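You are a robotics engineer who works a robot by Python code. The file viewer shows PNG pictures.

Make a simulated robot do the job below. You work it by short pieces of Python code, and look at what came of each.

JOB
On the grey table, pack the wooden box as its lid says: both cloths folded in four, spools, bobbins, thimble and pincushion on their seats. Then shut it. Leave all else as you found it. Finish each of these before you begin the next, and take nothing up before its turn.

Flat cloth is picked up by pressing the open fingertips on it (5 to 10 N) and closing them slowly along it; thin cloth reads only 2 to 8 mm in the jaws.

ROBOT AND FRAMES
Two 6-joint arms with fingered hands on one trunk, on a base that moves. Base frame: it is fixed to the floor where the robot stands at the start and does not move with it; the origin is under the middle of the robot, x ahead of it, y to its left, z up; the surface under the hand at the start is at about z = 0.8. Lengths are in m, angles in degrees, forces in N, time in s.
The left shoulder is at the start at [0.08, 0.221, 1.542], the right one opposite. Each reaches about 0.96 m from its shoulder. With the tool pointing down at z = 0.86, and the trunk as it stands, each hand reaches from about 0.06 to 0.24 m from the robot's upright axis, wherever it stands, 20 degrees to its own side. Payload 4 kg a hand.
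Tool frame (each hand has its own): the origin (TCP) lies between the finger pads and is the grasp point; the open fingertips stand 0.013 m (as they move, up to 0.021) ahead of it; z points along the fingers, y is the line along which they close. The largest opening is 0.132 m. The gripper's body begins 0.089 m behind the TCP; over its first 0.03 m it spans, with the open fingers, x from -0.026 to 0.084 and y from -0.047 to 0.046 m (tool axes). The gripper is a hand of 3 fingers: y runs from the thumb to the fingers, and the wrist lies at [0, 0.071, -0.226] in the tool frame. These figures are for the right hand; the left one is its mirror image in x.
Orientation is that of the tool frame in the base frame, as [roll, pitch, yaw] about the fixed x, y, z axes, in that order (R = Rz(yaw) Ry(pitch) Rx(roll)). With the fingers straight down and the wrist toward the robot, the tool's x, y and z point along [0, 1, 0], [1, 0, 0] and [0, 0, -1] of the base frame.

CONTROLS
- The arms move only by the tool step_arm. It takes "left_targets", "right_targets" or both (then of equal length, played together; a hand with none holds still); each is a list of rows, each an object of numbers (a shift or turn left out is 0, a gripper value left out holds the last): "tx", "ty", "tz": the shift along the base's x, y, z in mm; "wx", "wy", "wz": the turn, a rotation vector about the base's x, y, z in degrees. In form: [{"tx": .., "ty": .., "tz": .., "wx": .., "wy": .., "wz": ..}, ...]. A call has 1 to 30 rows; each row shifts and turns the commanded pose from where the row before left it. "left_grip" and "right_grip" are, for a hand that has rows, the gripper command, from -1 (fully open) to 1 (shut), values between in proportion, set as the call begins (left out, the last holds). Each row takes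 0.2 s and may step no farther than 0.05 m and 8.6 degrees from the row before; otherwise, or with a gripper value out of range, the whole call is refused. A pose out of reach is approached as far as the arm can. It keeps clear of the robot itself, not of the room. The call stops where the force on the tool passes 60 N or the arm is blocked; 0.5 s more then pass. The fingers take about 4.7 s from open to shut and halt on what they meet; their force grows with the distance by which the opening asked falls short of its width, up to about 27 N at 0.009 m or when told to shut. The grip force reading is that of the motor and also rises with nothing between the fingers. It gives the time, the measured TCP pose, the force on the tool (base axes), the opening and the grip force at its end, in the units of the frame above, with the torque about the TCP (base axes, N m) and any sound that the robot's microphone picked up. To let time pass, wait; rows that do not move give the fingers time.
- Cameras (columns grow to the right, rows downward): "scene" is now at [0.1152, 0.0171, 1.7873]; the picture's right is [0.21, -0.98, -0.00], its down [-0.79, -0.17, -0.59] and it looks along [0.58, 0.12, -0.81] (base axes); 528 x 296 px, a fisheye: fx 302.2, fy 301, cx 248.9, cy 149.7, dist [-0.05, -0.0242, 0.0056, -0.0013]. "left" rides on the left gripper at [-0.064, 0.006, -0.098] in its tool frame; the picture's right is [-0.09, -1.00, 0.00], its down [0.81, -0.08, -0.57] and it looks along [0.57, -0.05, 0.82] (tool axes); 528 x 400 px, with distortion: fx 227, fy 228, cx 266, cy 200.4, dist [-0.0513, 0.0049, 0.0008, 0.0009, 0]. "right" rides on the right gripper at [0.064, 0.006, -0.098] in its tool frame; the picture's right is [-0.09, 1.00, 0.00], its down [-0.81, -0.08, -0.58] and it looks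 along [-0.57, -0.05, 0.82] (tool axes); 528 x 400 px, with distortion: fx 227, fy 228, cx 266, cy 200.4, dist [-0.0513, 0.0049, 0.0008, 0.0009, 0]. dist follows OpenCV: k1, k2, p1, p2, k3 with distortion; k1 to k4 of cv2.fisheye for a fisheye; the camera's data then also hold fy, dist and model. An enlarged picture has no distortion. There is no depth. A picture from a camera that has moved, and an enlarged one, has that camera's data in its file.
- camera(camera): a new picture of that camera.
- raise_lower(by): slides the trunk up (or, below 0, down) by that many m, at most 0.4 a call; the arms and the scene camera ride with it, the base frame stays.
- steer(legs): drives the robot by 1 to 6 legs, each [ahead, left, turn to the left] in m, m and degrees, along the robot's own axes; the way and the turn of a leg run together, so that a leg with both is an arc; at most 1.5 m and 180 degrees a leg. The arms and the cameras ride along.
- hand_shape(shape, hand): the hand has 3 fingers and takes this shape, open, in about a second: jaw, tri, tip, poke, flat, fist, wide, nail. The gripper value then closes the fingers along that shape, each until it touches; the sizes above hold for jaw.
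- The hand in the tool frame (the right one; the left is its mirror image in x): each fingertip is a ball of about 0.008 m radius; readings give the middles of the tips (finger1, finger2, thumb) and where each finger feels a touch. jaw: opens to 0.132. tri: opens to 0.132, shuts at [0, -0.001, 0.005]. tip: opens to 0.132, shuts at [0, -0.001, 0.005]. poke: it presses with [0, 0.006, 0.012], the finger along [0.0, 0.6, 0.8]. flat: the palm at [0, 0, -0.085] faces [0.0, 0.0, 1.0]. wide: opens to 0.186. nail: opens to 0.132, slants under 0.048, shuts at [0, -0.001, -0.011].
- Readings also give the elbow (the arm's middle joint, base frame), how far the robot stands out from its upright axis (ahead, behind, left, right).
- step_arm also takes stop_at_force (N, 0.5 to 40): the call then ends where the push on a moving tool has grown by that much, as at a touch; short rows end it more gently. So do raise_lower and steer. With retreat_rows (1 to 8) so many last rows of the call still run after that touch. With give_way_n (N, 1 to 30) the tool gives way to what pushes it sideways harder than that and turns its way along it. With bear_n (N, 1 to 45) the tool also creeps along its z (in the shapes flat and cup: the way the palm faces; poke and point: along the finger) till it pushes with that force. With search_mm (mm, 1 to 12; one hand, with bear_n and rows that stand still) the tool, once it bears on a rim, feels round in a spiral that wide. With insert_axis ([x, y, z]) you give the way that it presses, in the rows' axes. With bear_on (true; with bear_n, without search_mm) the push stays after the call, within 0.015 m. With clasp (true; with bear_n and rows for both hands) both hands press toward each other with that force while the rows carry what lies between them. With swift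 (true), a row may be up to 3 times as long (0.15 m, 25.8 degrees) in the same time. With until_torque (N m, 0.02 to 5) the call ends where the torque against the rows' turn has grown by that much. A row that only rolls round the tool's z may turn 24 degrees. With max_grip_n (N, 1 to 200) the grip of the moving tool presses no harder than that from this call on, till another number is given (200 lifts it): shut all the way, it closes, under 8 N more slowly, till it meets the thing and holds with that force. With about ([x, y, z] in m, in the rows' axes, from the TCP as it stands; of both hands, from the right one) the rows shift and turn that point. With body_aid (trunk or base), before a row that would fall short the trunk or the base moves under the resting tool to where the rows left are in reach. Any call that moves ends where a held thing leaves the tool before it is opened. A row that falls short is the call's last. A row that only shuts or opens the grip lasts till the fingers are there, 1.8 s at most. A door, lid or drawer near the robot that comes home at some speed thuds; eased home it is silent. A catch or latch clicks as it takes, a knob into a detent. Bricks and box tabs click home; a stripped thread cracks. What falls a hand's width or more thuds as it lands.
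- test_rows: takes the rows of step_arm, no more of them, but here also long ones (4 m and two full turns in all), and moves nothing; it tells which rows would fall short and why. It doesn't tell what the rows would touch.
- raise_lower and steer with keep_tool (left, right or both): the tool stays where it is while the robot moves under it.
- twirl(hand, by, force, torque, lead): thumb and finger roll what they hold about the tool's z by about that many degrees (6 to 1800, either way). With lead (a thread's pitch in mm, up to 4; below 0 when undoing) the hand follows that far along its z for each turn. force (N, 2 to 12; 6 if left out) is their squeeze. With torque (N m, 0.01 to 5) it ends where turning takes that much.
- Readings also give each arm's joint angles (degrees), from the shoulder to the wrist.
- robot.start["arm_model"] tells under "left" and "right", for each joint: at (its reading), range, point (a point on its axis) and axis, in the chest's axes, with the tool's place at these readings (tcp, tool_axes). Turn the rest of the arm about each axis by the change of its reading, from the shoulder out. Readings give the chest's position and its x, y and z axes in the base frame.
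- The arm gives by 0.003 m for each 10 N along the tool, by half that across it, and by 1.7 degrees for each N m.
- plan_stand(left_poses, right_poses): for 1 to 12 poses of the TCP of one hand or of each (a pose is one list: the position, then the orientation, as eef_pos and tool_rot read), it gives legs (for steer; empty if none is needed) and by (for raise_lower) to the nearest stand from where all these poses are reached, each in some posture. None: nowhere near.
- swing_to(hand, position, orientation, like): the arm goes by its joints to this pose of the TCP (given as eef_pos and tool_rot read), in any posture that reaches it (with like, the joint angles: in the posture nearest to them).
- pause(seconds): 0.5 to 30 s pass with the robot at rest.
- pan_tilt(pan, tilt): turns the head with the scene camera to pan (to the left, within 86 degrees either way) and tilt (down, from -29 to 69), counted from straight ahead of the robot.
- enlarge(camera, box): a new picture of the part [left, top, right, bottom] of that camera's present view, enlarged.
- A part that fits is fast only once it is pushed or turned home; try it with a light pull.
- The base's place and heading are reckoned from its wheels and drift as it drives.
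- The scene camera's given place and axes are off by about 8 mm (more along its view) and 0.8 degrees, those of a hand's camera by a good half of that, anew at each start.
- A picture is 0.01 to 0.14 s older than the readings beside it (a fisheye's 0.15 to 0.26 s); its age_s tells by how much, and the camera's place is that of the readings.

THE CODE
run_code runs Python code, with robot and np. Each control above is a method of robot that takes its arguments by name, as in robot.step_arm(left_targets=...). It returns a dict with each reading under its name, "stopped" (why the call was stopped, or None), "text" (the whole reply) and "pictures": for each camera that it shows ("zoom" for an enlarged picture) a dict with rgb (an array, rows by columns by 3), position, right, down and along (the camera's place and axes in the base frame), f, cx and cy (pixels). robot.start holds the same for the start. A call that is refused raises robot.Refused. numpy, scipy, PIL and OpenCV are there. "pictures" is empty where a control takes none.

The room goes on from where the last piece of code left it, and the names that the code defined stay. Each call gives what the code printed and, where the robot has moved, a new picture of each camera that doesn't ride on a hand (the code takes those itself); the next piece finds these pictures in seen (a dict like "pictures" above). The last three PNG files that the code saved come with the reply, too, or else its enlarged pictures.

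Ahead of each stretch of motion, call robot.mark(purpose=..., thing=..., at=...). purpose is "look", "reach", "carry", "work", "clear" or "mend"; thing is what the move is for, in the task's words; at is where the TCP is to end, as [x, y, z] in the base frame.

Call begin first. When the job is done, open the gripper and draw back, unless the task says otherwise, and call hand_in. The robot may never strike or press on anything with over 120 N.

Request:
begin()

```text
The code runs in /workdir/runs/start0.
time_s: 0.0
left_eef_pos: [0.7283, 0.2212, 1.0269]
left_tool_rot: [151.4, 0.0, 90.0]
left_contact_force: [0.0, 0.0, 0.0]
left_wrist_torque: [0.0, 0.0, 0.0]
left_finger_gap: 0.132
left_gripper_force: 0.1
left_shape: jaw
left_fingertips: [[-0.0125, 0.074, 0.0057], [0.012, 0.0745, 0.0055], [0.0008, -0.0755, 0.0046]]
left_joint angles: [0.0, 36.5, 0.0, 59.7, 0.0, -107.4, 0.0]
left_elbow: [0.333, 0.221, 1.263]
right_eef_pos: [0.6688, -0.1393, 1.0253]
right_tool_rot: [-179.9, 0.0, 90.0]
right_contact_force: [0.0, 0.0, 0.0]
right_wrist_torque: [0.0, 0.0, 0.0]
right_finger_gap: 0.132
right_gripper_force: 0.1
right_shape: jaw
right_fingertips: [[0.0117, 0.0741, 0.005], [-0.0122, 0.0752, 0.0048], [0.0005, -0.0752, 0.004]]
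right_joint angles: [-7.1, 57.7, 0.0, 18.3, 5.0, -115.6, 7.6]
right_elbow: [0.415, -0.179, 1.373]
trunk travel left (down, up): [-0.794, 0.046]
robot x, y, heading: [0.0021, 0.0, -0.1]
stands out: [0.81, 0.29, 0.29, 0.3]
chest position: [0.006, 0.0004, 1.5414]
chest axes: [[1.0, 0.0, -0.0039], [0.0, 1.0, -0.0002], [0.0039, 0.0002, 1.0]]
head pan, tilt: [12.0, 53.4]
at 0 s; pictures: scene
```

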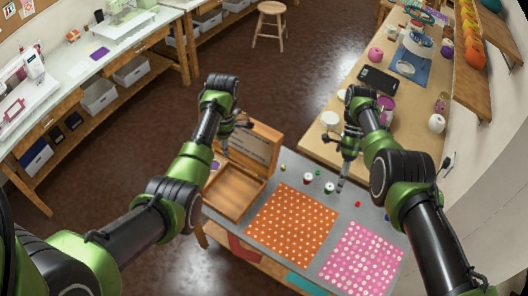

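```python
from PIL import Image
import cv2, json
print(robot.start.keys())
print(robot.start['arm_model'])
def save(p,name,s=1):
    im=Image.fromarray(np.asarray(p['rgb']).astype(np.uint8))
    if s!=1: im=im.resize((int(im.width*s),int(im.height*s)),Image.LANCZOS)
    im.save(name)
z=robot.enlarge(camera='scene',box=[180,100,430,296])
print(z['text'])
p=z['pictures']['zoom']; print({k:v for k,v in p.items() if k!='rgb'}, p['rgb'].shape)
save(p,'a.png',2)
l=robot.camera(camera='left'); r=robot.camera(camera='right')
save(l['pictures']['left'],'b.png',2); save(r['pictures']['right'],'c.png',2)
print({k:v for k,v in l['pictures']['left'].items() if k!='rgb'})
```

```text
dict_keys(['stopped', 'text', 'time_s', 'left_eef_pos', 'left_tool_rot', 'left_contact_force', 'left_wrist_torque', 'left_finger_gap', 'left_gripper_force', 'left_shape', 'left_fingertips', 'left_joint angles', 'left_elbow', 'right_eef_pos', 'right_tool_rot', 'right_contact_force', 'right_wrist_torque', 'right_finger_gap', 'right_gripper_force', 'right_shape', 'right_fingertips', 'right_joint angles', 'right_elbow', 'trunk travel left (down, up)', 'robot x, y, heading', 'stands out', 'chest position', 'chest axes', 'head pan, tilt', 'pictures', 'arm_model'])
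{'left': {'at': [0.01, 36.47, 0.0, 59.71, -0.01, -107.37, -0.03], 'range': [[-107.0, 107.0], [-66.0, 124.0], [0.0, 0.0], [2.0, 147.0], [-164.0, 164.0], [-115.0, 115.0], [-172.0, 172.0]], 'point': [[0.0736, 0.2204, 0.1041], [0.074, 0.2204, 0.0005], [0.1412, 0.2205, -0.0897], [0.3285, 0.2206, -0.2775], [0.4414, 0.2206, -0.303], [0.6726, 0.2207, -0.2771], [0.6593, 0.2207, -0.3458]], 'axis': [[-0.0039, -0.0002, 1.0], [0.0002, -1.0, -0.0002], [0.0, 0.0, 0.0], [0.0002, -1.0, -0.0002], [-0.9938, -0.0002, -0.1115], [0.0002, -1.0, -0.0004], [0.1902, -0.0003, 0.9817]], 'slides': [False, False, False, False, False, False, False], 'tcp': [0.7202, 0.2207, -0.5087], 'tool_axes': [[0.0003, 1.0, 0.0003], [0.8743, -0.0004, 0.4854], [0.4854, 0.0001, -0.8743]]}, 'right': {'at': [-7.08, 57.69, 0.0, 18.33, 5.01, -115.58, 7.62], 'range': [[-107.0, 107.0], [-66.0, 124.0], [0.0, 0.0], [2.0, 147.0], [-164.0, 164.0], [-115.0, 115.0], [-172.0, 172.0]], 'point': [[0.0736, -0.2212, 0.104], [0.074, -0.2212, 0.0004], [0.1686, -0.2095, -0.0594], [0.4093, -0.1796, -0.1666], [0.5058, -0.1677, -0.2295], [0.73, -0.1398, -0.2848], [0.6853, -0.1398, -0.3387]], 'axis': [[0.0039, 0.0002, -1.0], [0.1232, -0.9924, 0.0002], [0.0, 0.0, 0.0], [0.1232, -0.9924, 0.0002], [0.9639, 0.1196, -0.2378], [0.1021, -0.9912, -0.0846], [-0.6379, 0.0, -0.7701]], 'slides': [False, False, False, False, False, False, False], 'tcp': [0.6607, -0.1398, -0.5109], 'tool_axes': [[0.0, 1.0, 0.0], [1.0, 0.0, 0.0064], [0.0064, 0.0, -1.0]]}}
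1.64 times; it has an f, cx and cy of its own
{'position': array([0.1152, 0.0171, 1.7873]), 'right': array([ 2.086e-01, -9.780e-01, -6.000e-04]), 'down': array([-0.7878, -0.1677, -0.5926]), 'along': array([ 0.5795,  0.1241, -0.8055]), 'f': 495.6, 'cx': 127.7, 'cy': 150.2, 'age_s': 0.239} (528, 528, 3)
{'position': array([0.6861, 0.1574, 1.1149]), 'right': array([-0.8745, -0.0916, -0.4762]), 'down': array([-0.3406,  0.815 ,  0.4687]), 'along': array([ 0.3451,  0.5722, -0.744 ]), 'f': 227.0, 'cx': 266.0, 'cy': 200.4, 'fy': 228.0, 'dist': array([-0.0513,  0.0049,  0.0008,  0.0009,  0.    ]), 'model': 'radial', 'age_s': 0.052}
at 0 s; pictures: a.png, b.png, c.png
```

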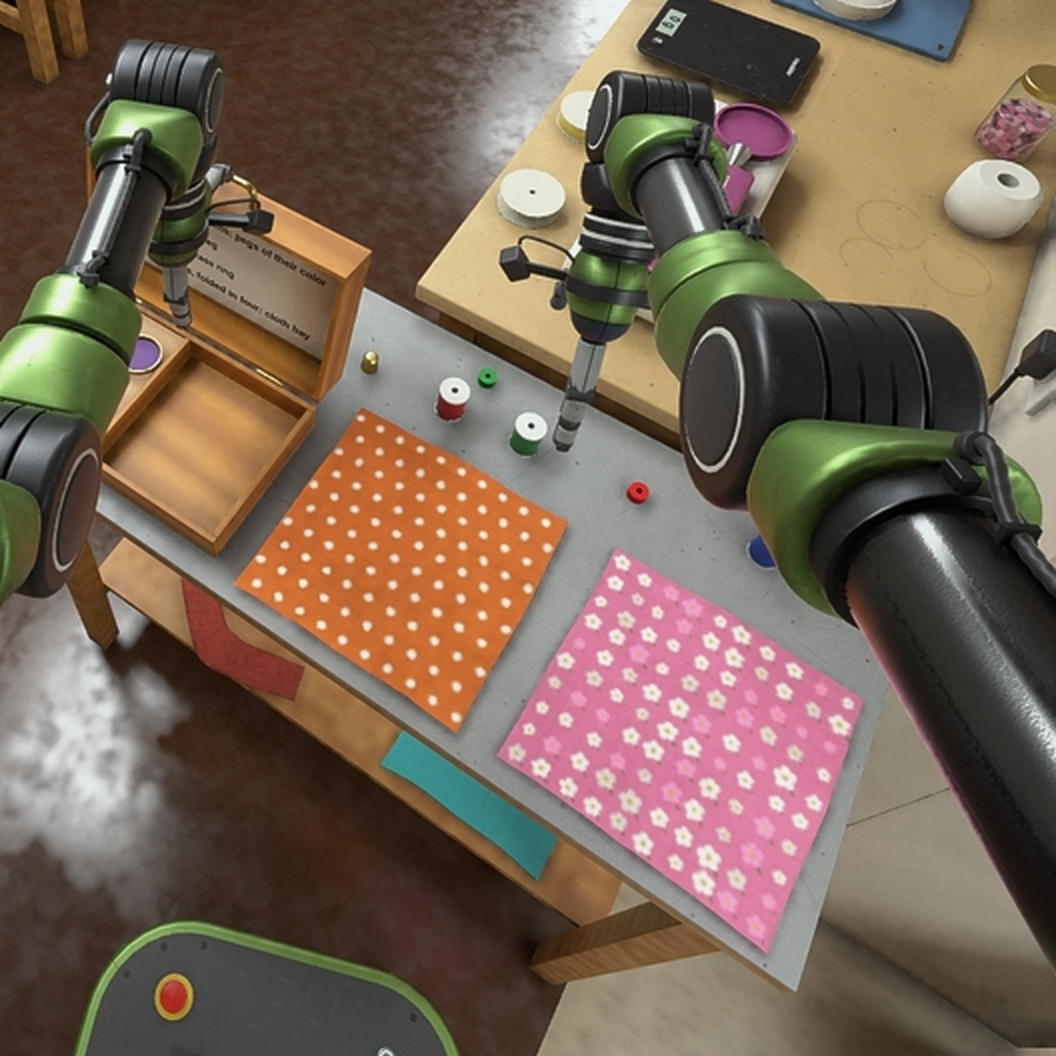

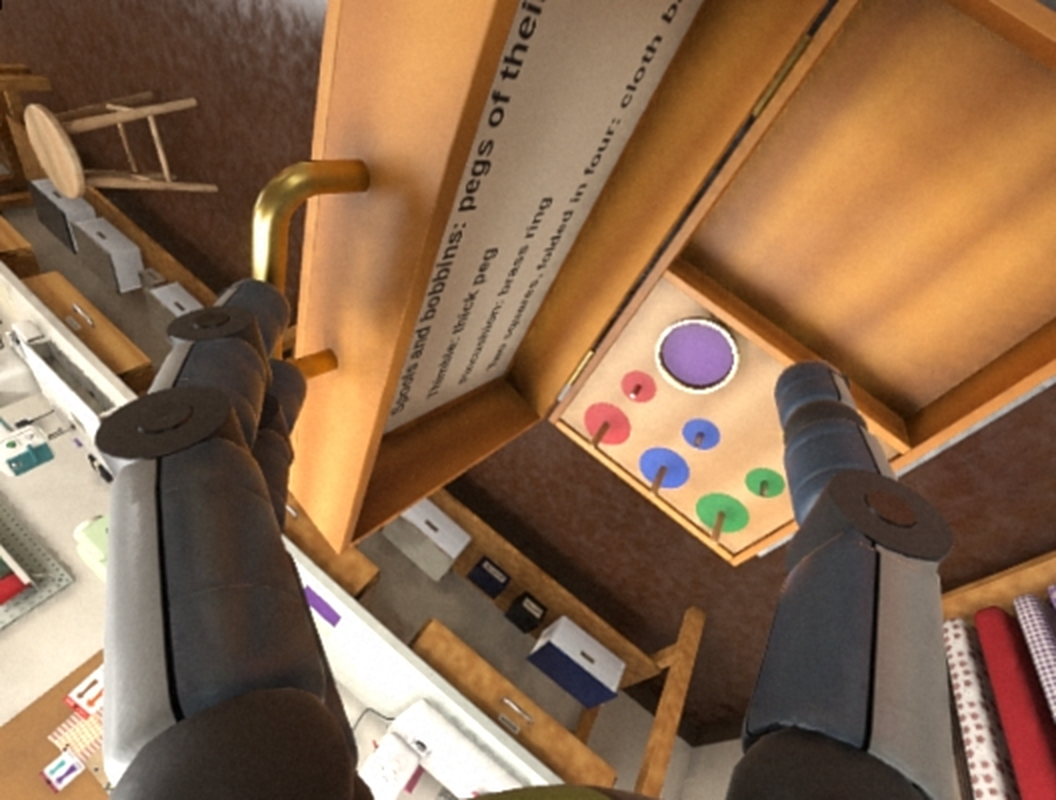

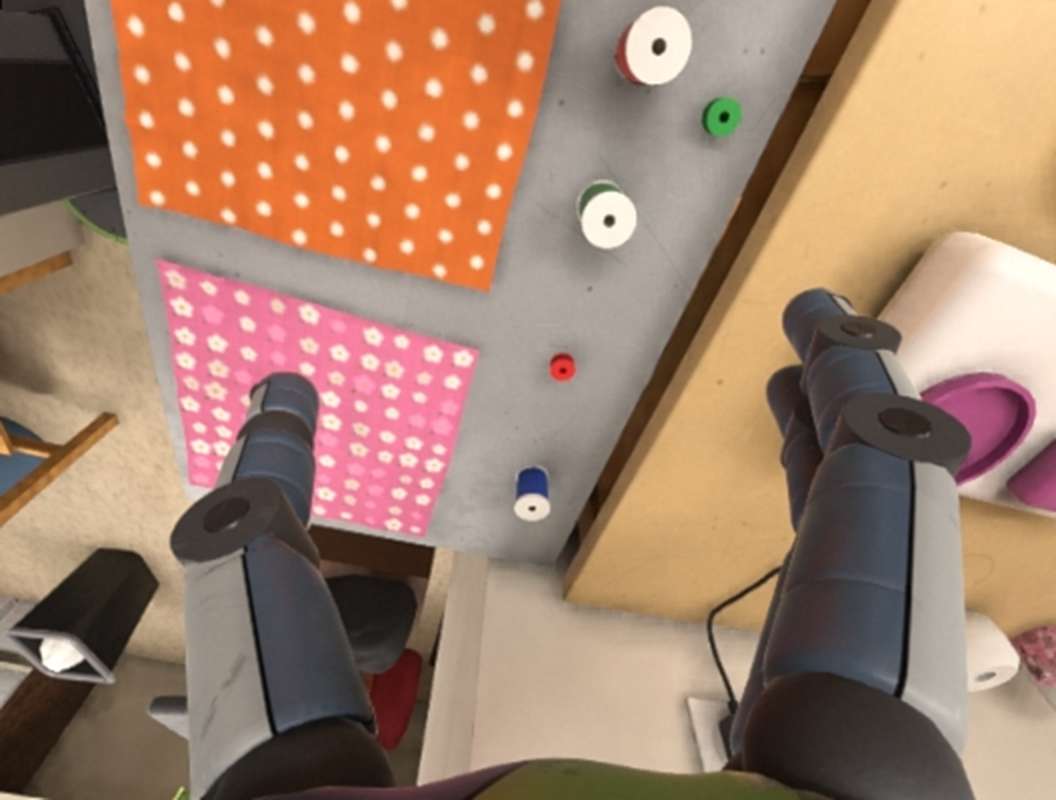

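```python
P={}
def zoom(cam,box,name=None,s=2):
    z=robot.enlarge(camera=cam,box=box); p=z['pictures']['zoom']
    if name: 
        save(p,name,s); P[name]=p
    return p
p=zoom('left',[260,120,420,290],'a.png'); print(p['f'],p['rgb'].shape)
p=zoom('left',[160,0,400,240],'b.png'); print(p['f'],p['rgb'].shape)
p=zoom('scene',[190,105,300,230],'c.png'); print(p['f'],p['rgb'].shape)
L0=l['pictures']['left']; R0=r['pictures']['right']; S0=robot.start['pictures']['scene']
```

```text
519.8 (399, 528, 3)
359.5 (399, 528, 3)
1225.8 (528, 528, 3)
at 0 s; pictures: a.png, b.png, c.png
```

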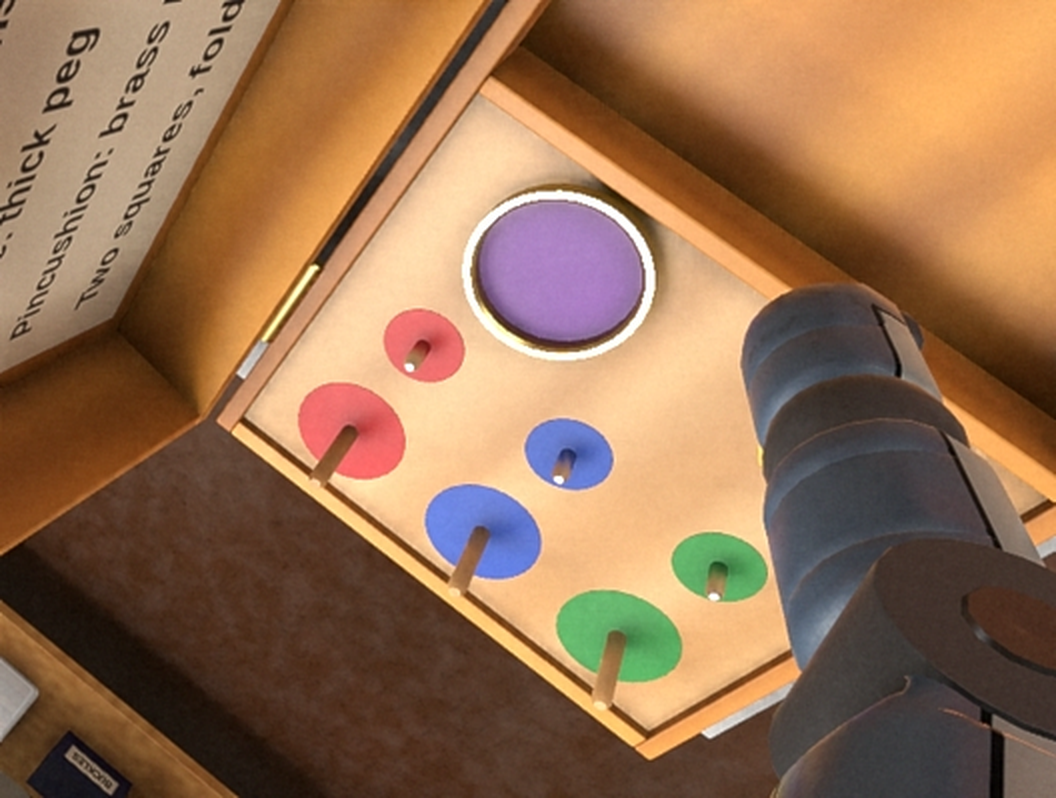

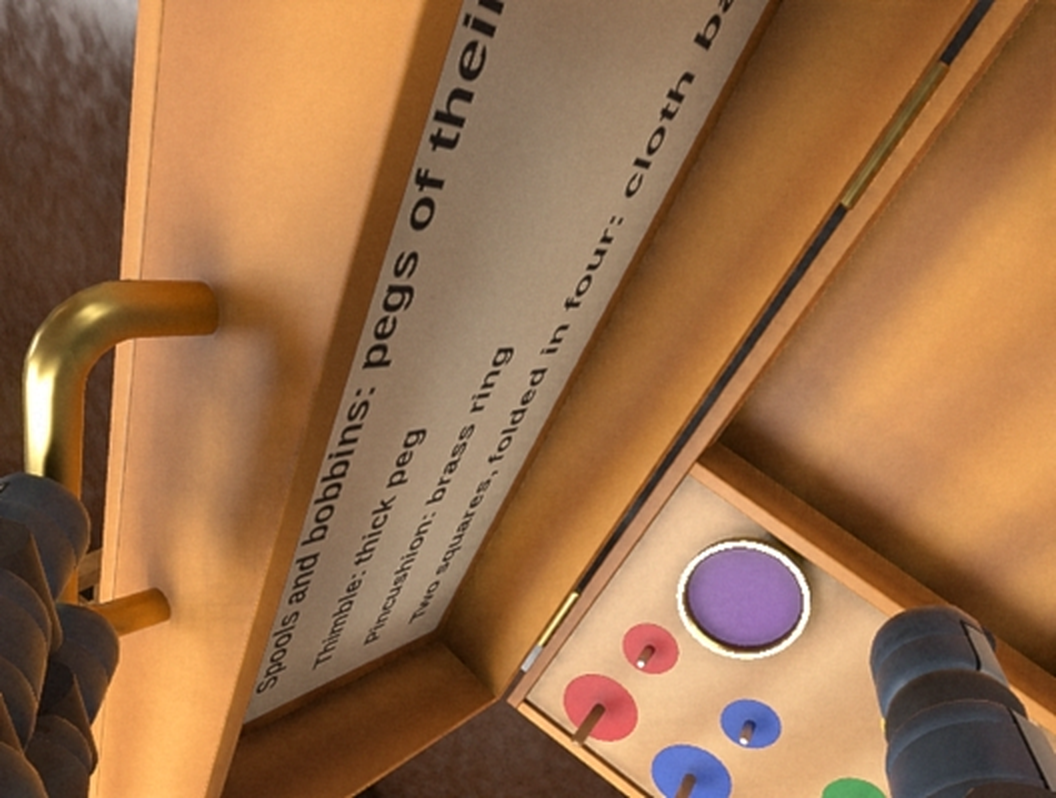

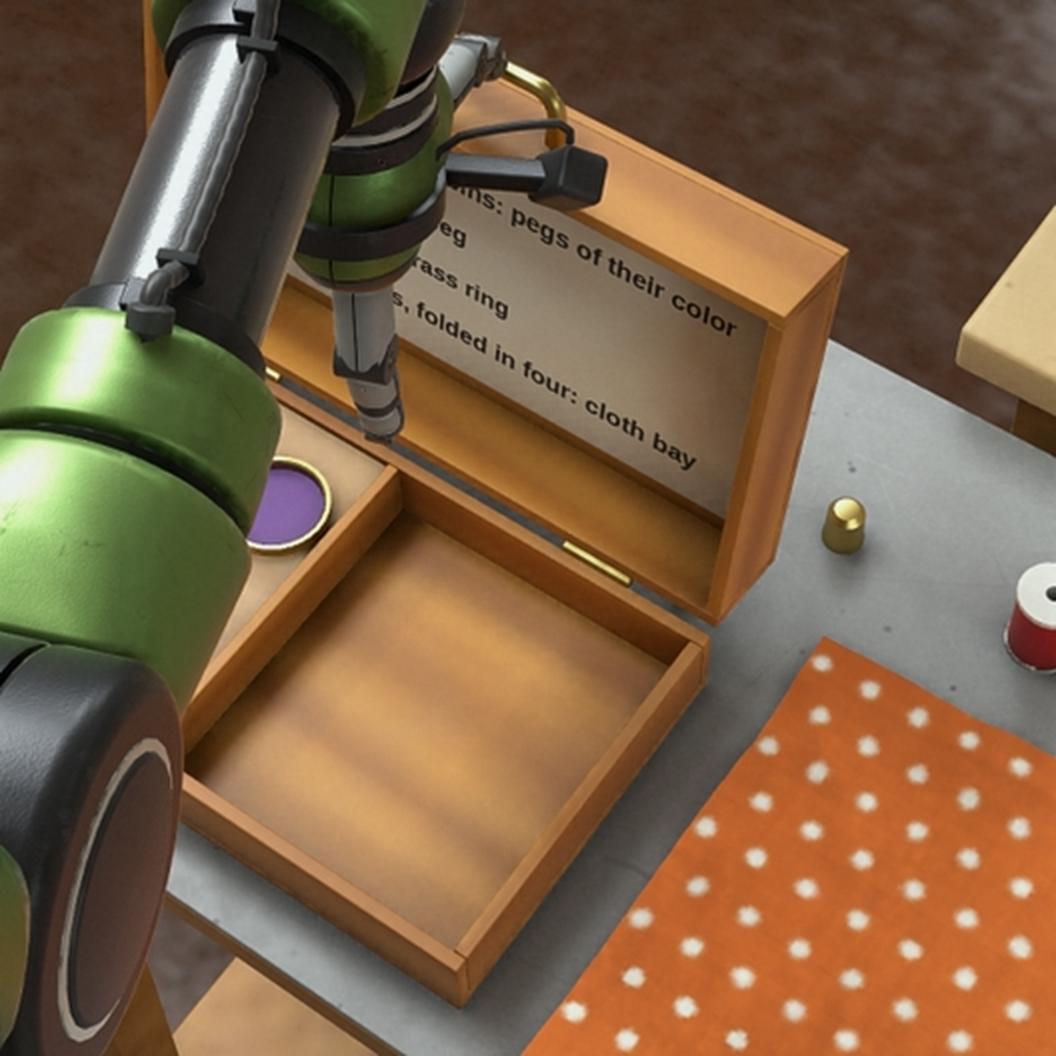

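```python
from scipy.spatial.transform import Rotation as Rot
np.set_printoptions(precision=4,suppress=True,linewidth=150)
def ray(p,u,v):
    f=p['f']; fy=p.get('fy',f)
    if 'dist' in p:
        K=np.array([[f,0,p['cx']],[0,fy,p['cy']],[0,0,1.]])
        pts=np.array([[[u,v]]],dtype=np.float64)
        if p['model']=='radial':
            x,y=cv2.undistortPointsIter(pts,K,np.array(p['dist']),None,None,(3,100,1e-9))[0,0]
        else:
            x,y=cv2.fisheye.undistortPoints(pts,K,np.array(p['dist']))[0,0]
    else:
        x=(u-p['cx'])/f; y=(v-p['cy'])/f
    d=np.array(p['along'])+x*np.array(p['right'])+y*np.array(p['down'])
    return np.array(p['position']),d/np.linalg.norm(d)
def onz(p,u,v,z,s=1):
    u=(u+0.5)/s-0.5; v=(v+0.5)/s-0.5
    o,d=ray(p,u,v); return o+d*(z-o[2])/d[2]
def proj(p,X,s=1):
    X=np.atleast_2d(np.array(X,float))-np.array(p['position'])
    c=np.stack([X@p['right'],X@p['down'],X@p['along']],1)
    f=p['f']; fy=p.get('fy',f)
    K=np.array([[f,0,p['cx']],[0,fy,p['cy']],[0,0,1.]])
    if 'dist' in p and p['model']!='radial':
        uv=cv2.fisheye.projectPoints(c[None],np.zeros(3),np.zeros(3),K,np.array(p['dist']))[0][0]
    else:
        uv=cv2.projectPoints(c,np.zeros(3),np.zeros(3),K,np.array(p.get('dist',np.zeros(5))))[0][:,0]
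    return (uv+0.5)*s-0.5
def tri(obs):
    A=np.zeros((3,3));b=np.zeros(3);rs=[]
    for p,u,v,s in obs:
        o,d=ray(p,(u+0.5)/s-0.5,(v+0.5)/s-0.5); M=np.eye(3)-np.outer(d,d); A+=M;b+=M@o; rs.append((o,M))
    X=np.linalg.solve(A,b); return X,[float(np.linalg.norm(M@(X-o))) for o,M in rs]
print({k:v for k,v in S0.items() if k!='rgb'})
PL0=P['a.png'];PL1=P['b.png'];PS1=P['c.png']
PS2=zoom('scene',[270,140,420,296],'a.png')
PR1=zoom('right',[220,0,420,290],'b.png')
PS3=zoom('scene',[130,100,290,260],'c.png')
```

```text
{'position': array([0.1152, 0.0171, 1.7873]), 'right': array([ 0.2086, -0.978 , -0.0006]), 'down': array([-0.7878, -0.1677, -0.5926]), 'along': array([ 0.5795,  0.1241, -0.8055]), 'f': 302.2, 'cx': 248.9, 'cy': 149.7, 'fy': 301.0, 'dist': array([-0.05  , -0.0242,  0.0056, -0.0013]), 'model': 'fisheye', 'age_s': 0.239}
at 0 s; pictures: a.png, b.png, c.png
```

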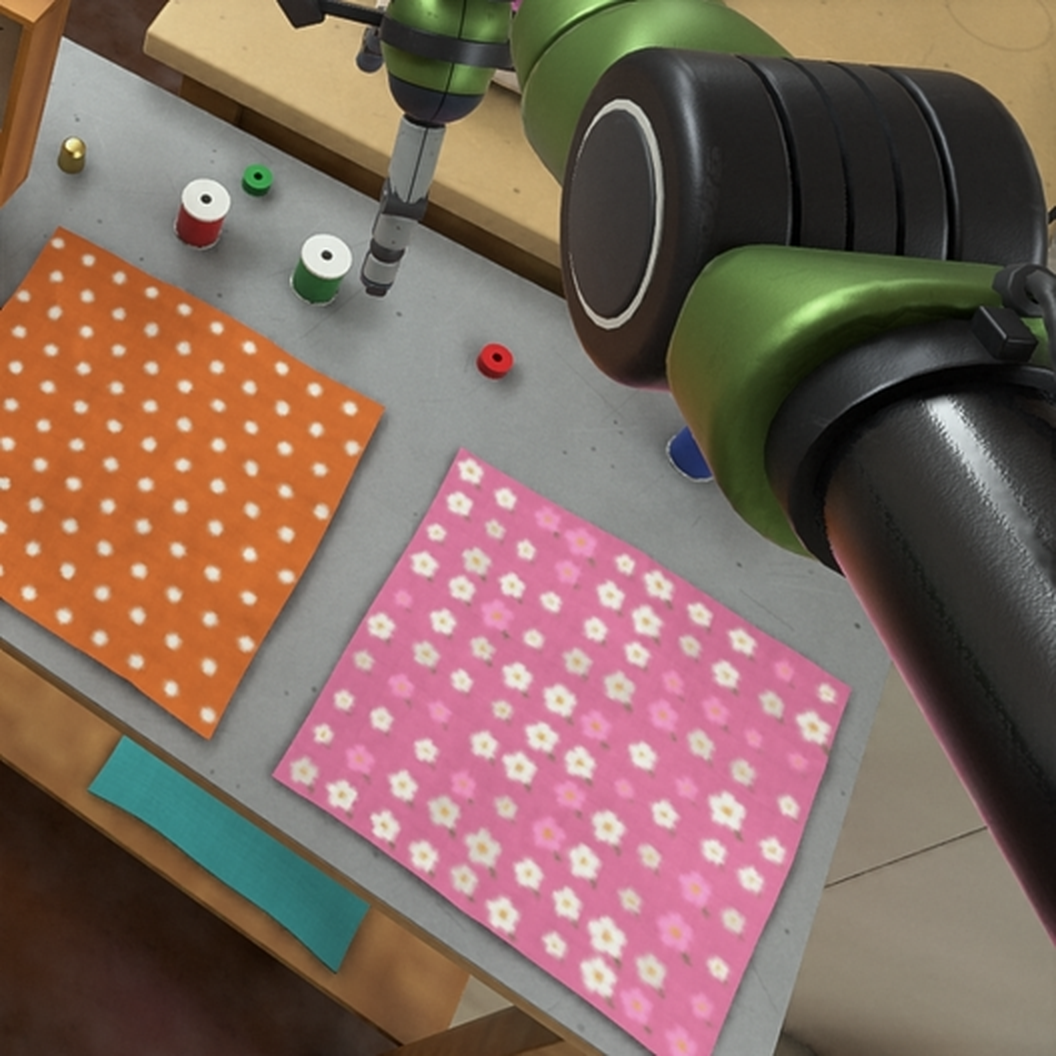

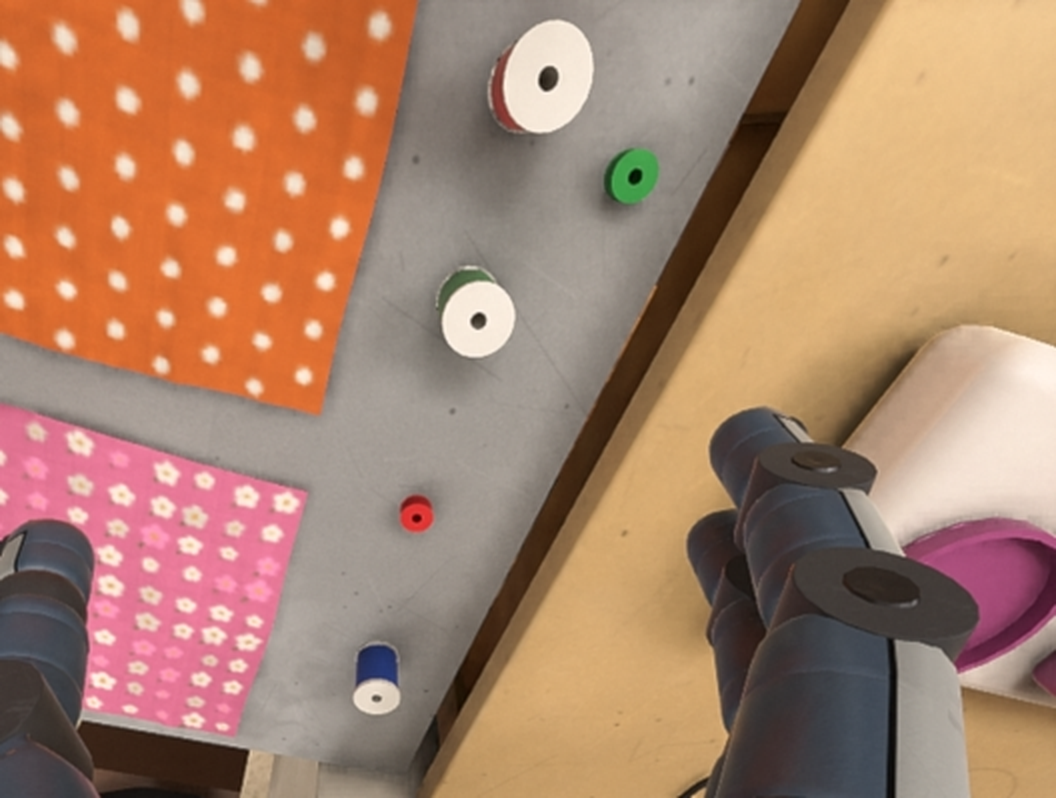

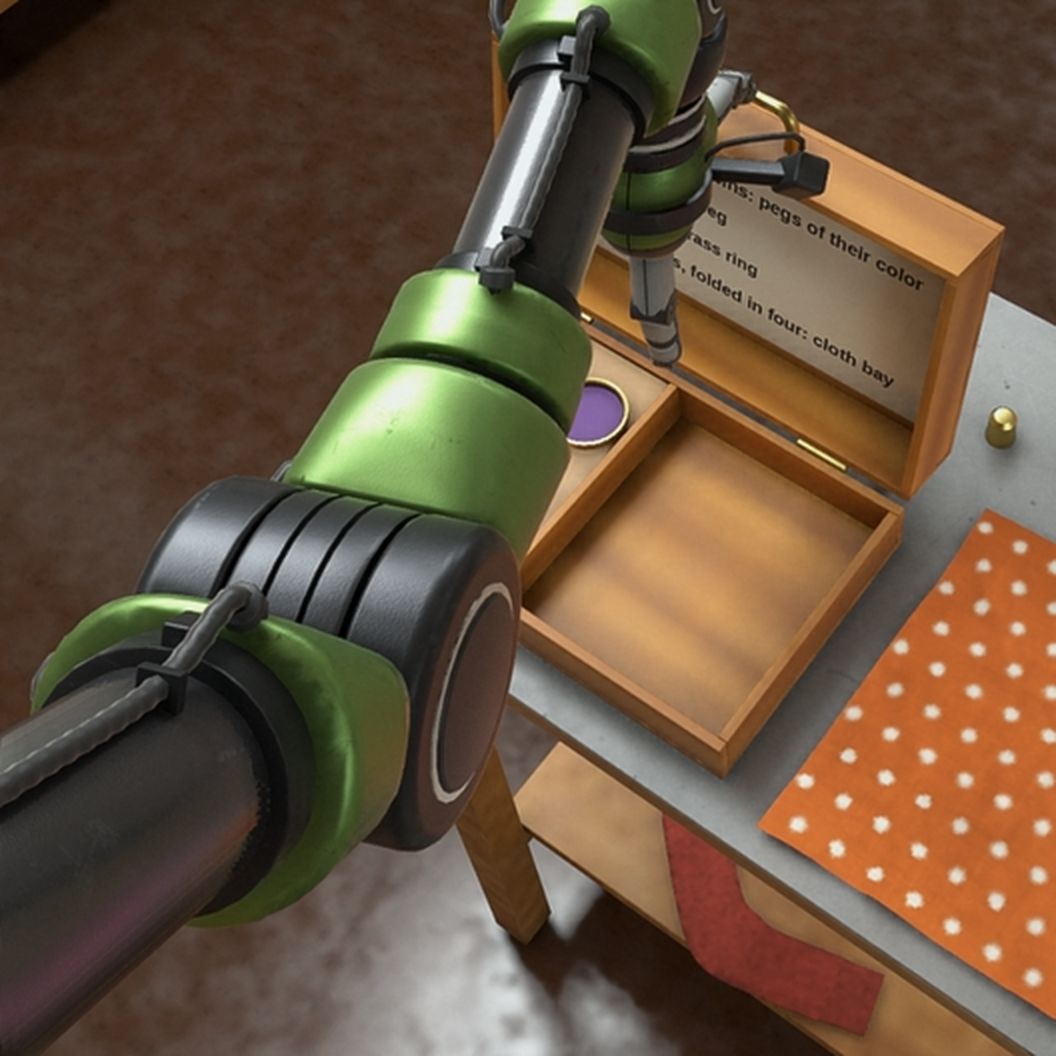

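```python
for n,a,b in [('orange FR',(384,408),(321,415)),('pink FL',(460,447),(308,491)),('pink FR',(852,688),(237,736)),('red top',(206,199),(548,78)),('green top',(326,255),(479,320)),('gbob',(258,176),(635,176)),('rbob',(496,357),(416,518))]:
    print(n,tri([(PS2,*a,2),(PR1,*b,2)]))
for n,a,b in [('orange NR',(209,740),(139,205)),('pink NL',(272,776),(159,260))]:
    print(n,tri([(PS2,*a,2),(R0,*b,2)]))
print('ring',tri([(PS1,283,503,2),(PL0,560,272,2)]))
print('div back',tri([(PS1,401,474,2),(PL0,522,46,2)]))
print('hinge end',tri([(PS1,565,545,2),(PL1,846,206,2)]),tri([(PS1,630,581,2),(PL1,944,64,2)]))
```

```text
orange FR (array([ 0.626 , -0.2196,  0.761 ]), [0.005317481348246307, 0.0053174813482465095])
pink FL (array([ 0.6087, -0.2733,  0.7588]), [0.00429973599041703, 0.004299735990417158])
pink FR (array([ 0.4992, -0.5183,  0.7614]), [0.0011414316978817843, 0.0011414316978818598])
red top (array([ 0.7398, -0.0714,  0.8194]), [0.010902090908488338, 0.010902090908488328])
green top (array([ 0.7219, -0.1658,  0.7915]), [0.007739459524174213, 0.007739459524174266])
gbob (array([ 0.7995, -0.1128,  0.7678]), [0.011270534124951721, 0.011270534124951815])
rbob (array([ 0.6823, -0.2995,  0.7606]), [0.0029813275699033873, 0.00298132756990338])
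orange NR (array([ 0.3783, -0.1173,  0.7809]), [0.005016543931529195, 0.005016543931529206])
pink NL (array([ 0.3669, -0.158 ,  0.7755]), [0.003824892253950469, 0.0038248922539504656])
ring (array([0.7008, 0.2798, 0.8401]), [0.0066667148380377276, 0.006666714838037593])
div back (array([0.7302, 0.2294, 0.8321]), [0.003570588093003775, 0.003570588093003693])
hinge end (array([0.7162, 0.1508, 0.8142]), [0.006331524626390217, 0.006331524626390133]) (array([0.7026, 0.1159, 0.8139]), [0.005283650897953194, 0.00528365089795316])
at 0 s; pictures: none, as the robot has not moved
```

```python
zoom('scene',[340,0,500,160],'a.png')
zoom('scene',[0,0,230,200],'b.png')
save(S0,'c.png',3)
for z in (0.78,):
  for n,p,u,v in [('table far (lid)',PS2,65,38),('table far2',PS2,563,297),('table right',PS2,890,662),('table right2',PS2,778,1050),('near',PS2,0,640),('near2',PS2,615,1052),('near3',PS3,510,697),('orange FL',PS2,60,227),('orange FR',PS2,384,408),('orange NR',PS2,209,740),('orange NL',PS3,758,827),('pink FL',PS2,460,447),('pink FR',PS2,852,688),('pink NL',PS2,272,776),('box NR bottom',PS1,462,1008),('box FR bottom',PS1,707,680),('thimble',PS2,71,163),('blue spool',PS2,693,457)]:
    print(n,onz(p,u,v,z,2))
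```

```text
table far (lid) [0.8887 0.0398 0.78  ]
table far2 [ 0.7318 -0.344   0.78  ]
table right [ 0.5127 -0.5329  0.78  ]
table right2 [ 0.2839 -0.4403  0.78  ]
near [0.4104 0.0113 0.78  ]
near2 [ 0.2644 -0.3533  0.78  ]
near3 [0.5236 0.2821 0.78  ]
orange FL [0.7139 0.0181 0.78  ]
orange FR [ 0.6185 -0.2204  0.78  ]
orange NR [ 0.3786 -0.1224  0.78  ]
orange NL [0.476 0.117 0.78 ]
pink FL [ 0.6006 -0.2714  0.78  ]
pink FR [ 0.4915 -0.5075  0.78  ]
pink NL [ 0.3661 -0.1611  0.78  ]
box NR bottom [0.5007 0.1436 0.78  ]
box FR bottom [0.68   0.0688 0.78  ]
thimble [0.7712 0.0181 0.78  ]
blue spool [ 0.6261 -0.4248  0.78  ]
at 0 s; pictures: a.png, b.png, c.png
```

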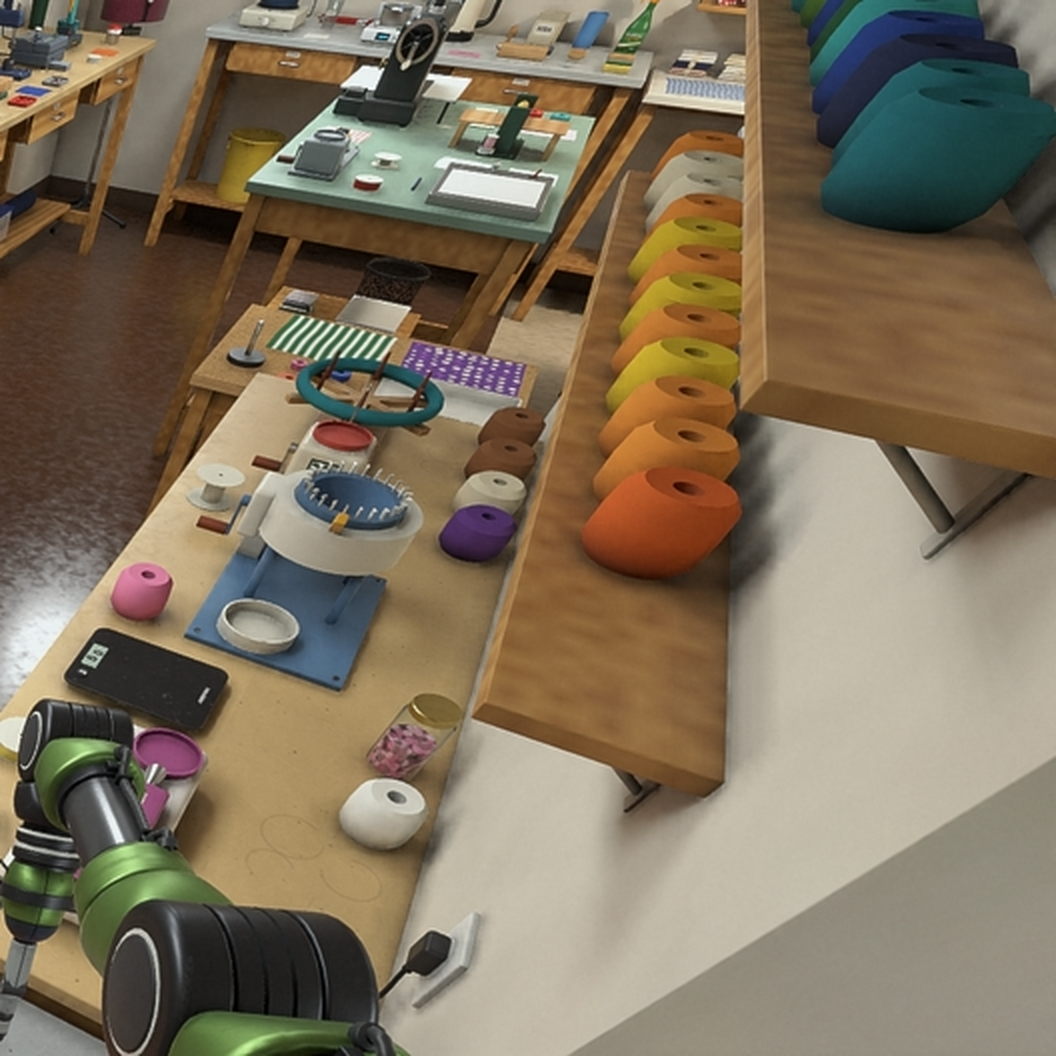

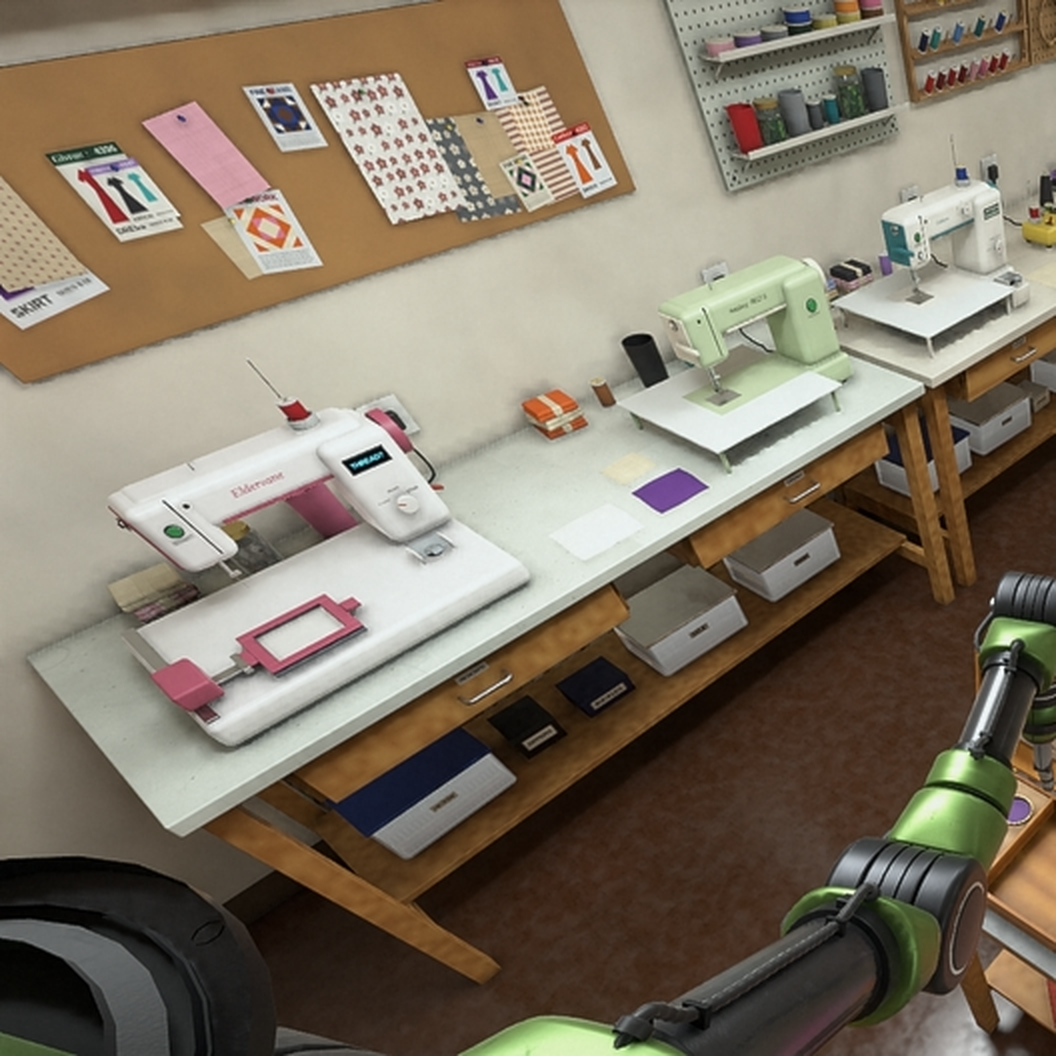

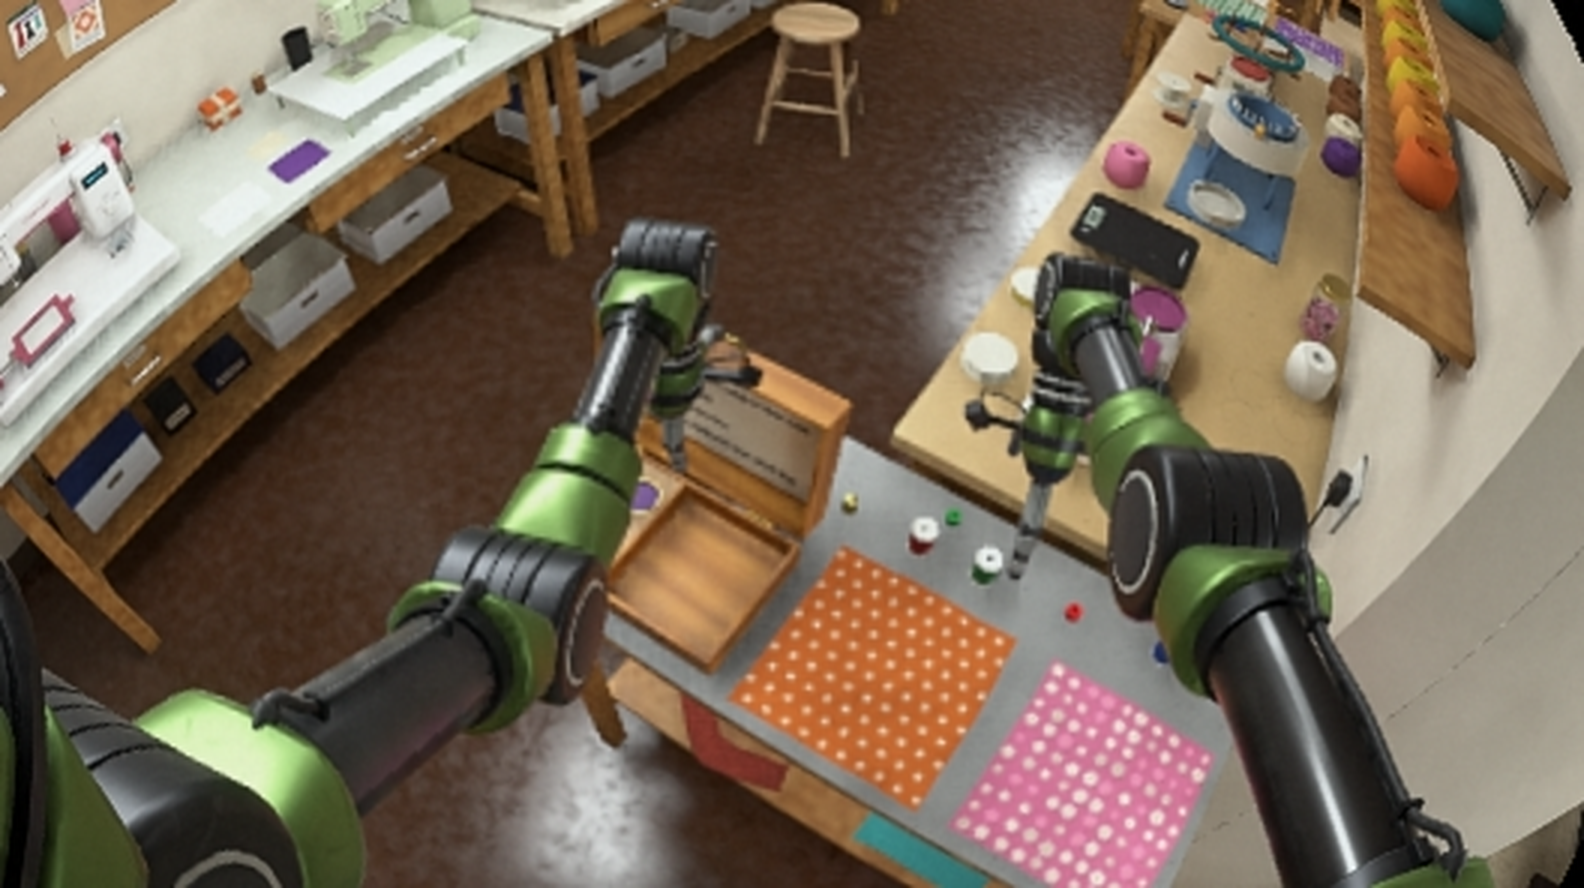

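```python
from scipy.optimize import least_squares
AM=robot.start['arm_model']
def fk_chest(h,q,pts=False):
    m=AM[h]; R=np.eye(3); t=np.zeros(3); out=[]
    for i in range(7):
        p=np.array(m['point'][i]); out.append(R@p+t)
        a=np.array(m['axis'][i])
        if np.linalg.norm(a)<0.5: continue
        Ri=Rot.from_rotvec(a/np.linalg.norm(a)*np.radians(q[i]-m['at'][i])).as_matrix()
        t=R@(p-Ri@p)+t; R=R@Ri
    pos=R@np.array(m['tcp'])+t; RR=R@np.array(m['tool_axes']).T
    return (pos,RR,out) if pts else (pos,RR)
def chest_of(s): return np.array(s['chest position']),np.array(s['chest axes']).T
def fk(h,q,ch,pts=False):
    c,C=ch; r=fk_chest(h,q,True)
    return (C@r[0]+c,C@r[1],[C@x+c for x in r[2]]) if pts else (C@r[0]+c,C@r[1])
idx=[0,1,3,4,5,6]
def ik(h,pos,R,ch,q0):
    rg=np.array(AM[h]['range'])[idx]
    def f(x):
        q=np.zeros(7); q[idx]=x; p,RR=fk(h,q,ch)
        return np.r_[(p-pos)*1000,Rot.from_matrix(RR@R.T).as_rotvec()*300]
    x0=np.clip(np.array(q0,float)[idx],rg[:,0]+.01,rg[:,1]-.01)
    r=least_squares(f,x0,bounds=(rg[:,0],rg[:,1]),max_nfev=60); q=np.zeros(7); q[idx]=r.x
    return q,np.linalg.norm(r.fun)
def rotm(rpy): return Rot.from_euler('xyz',rpy,degrees=True).as_matrix()
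def rpy(R): return Rot.from_matrix(R).as_euler('xyz',degrees=True)
S=robot.start
for h in ('left','right'):
    p,R=fk(h,S[h+'_joint angles'],chest_of(S)); print(p,rpy(R))
TH=np.radians(-22.2)
U=np.array([np.cos(TH),np.sin(TH),0]); V=np.array([-np.sin(TH),np.cos(TH),0]); Z=np.array([0,0,1.])
T=np.stack([U,V,Z],1)
def W(u,v,z): return T@np.array([u,v,z])
def uvz(X): return T.T@np.array(X)
def ori(a,lean=0,side=0):
    # a: heading of tool y in table frame (0 = away, 180 = toward robot, 90 = left); lean: hand body leans toward tool +y; side: toward tool +x
    y=np.cos(np.radians(a))*U+np.sin(np.radians(a))*V; z=-Z; x=np.cross(y,z)
    R=np.stack([x,y,z],1)
    return R@Rot.from_euler('x',lean,degrees=True).as_matrix()@Rot.from_euler('y',-side,degrees=True).as_matrix()
print(ori(180,20,0),ori(180,0,20))
def chest_at(u,v,zc,hd=0):
    return W(u,v,zc), T@Rot.from_euler('z',hd,degrees=True).as_matrix()
def ik_all(h,pos,R,ch):
    sols=[]
    for q5 in (-120,0,120):
        for q6 in (-60,60):
            for q7 in (-120,0,120):
                q,e=ik(h,pos,R,ch,[0,20,0,70,q5,q6,q7])
                if e<1 and not any(np.abs(q-s).max()<1 for s in sols): sols.append(q)
    return sols
ch=chest_at(0,0,1.34)
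for h,u,v,z,a in [('left',.53,.25,.785,180),('right',.53,.06,.785,180),('left',.53,.25,.785,0),('left',.53,.25,.785,90),('left',.53,.25,.785,-90),('left',.53,-.06,.785,180),('right',.53,-.24,.785,180)]:
    print(h,u,v,a,[np.round(q) for q in ik_all(h,W(u,v,z),ori(a),ch)])
```

```text
[0.7243 0.2209 1.0301] [151.195   -0.001   90.0011]
[ 0.6645 -0.1393  1.0279] [179.8952   0.0128  90.0395]
[[-0.3778 -0.87    0.3167]
 [-0.9259  0.3551 -0.1292]
 [ 0.     -0.342  -0.9397]] [[-0.3551 -0.9259  0.1292]
 [-0.87    0.3778  0.3167]
 [-0.342   0.     -0.9397]]
left 0.53 0.25 180 []
right 0.53 0.06 180 [array([ -36.,   15.,    0.,   85.,  -24.,  -68., -141.]), array([-36.,  15.,   0.,  85., 156.,  68.,  39.])]
left 0.53 0.25 0 []
left 0.53 0.25 90 [array([  12.,   13.,    0.,   87., -139.,  106.,  -93.]), array([  12.,   13.,    0.,   87.,   41., -106.,   87.])]
left 0.53 0.25 -90 [array([  -5.,   12.,    0.,   89.,  -41., -102.,  -93.]), array([ -5.,  12.,   0.,  89., 139., 102.,  87.])]
left 0.53 -0.06 180 [array([ -36.,   15.,    0.,   85.,  -24.,  -68., -141.]), array([-36.,  15.,   0.,  85., 156.,  68.,  39.])]
right 0.53 -0.24 180 []
at 0 s; pictures: none, as the robot has not moved
```

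```python
PA=zoom('right',[0,60,300,400],'a.png')
PB=zoom('scene',[340,130,528,296],'b.png')
PC=zoom('scene',[120,200,400,296],'c.png')
print(PA['position'],PA['along'])
```

```text
[ 0.6746 -0.075   1.1231] [-0.0555 -0.5728 -0.8179]
at 0 s; pictures: a.png, b.png, c.png
```

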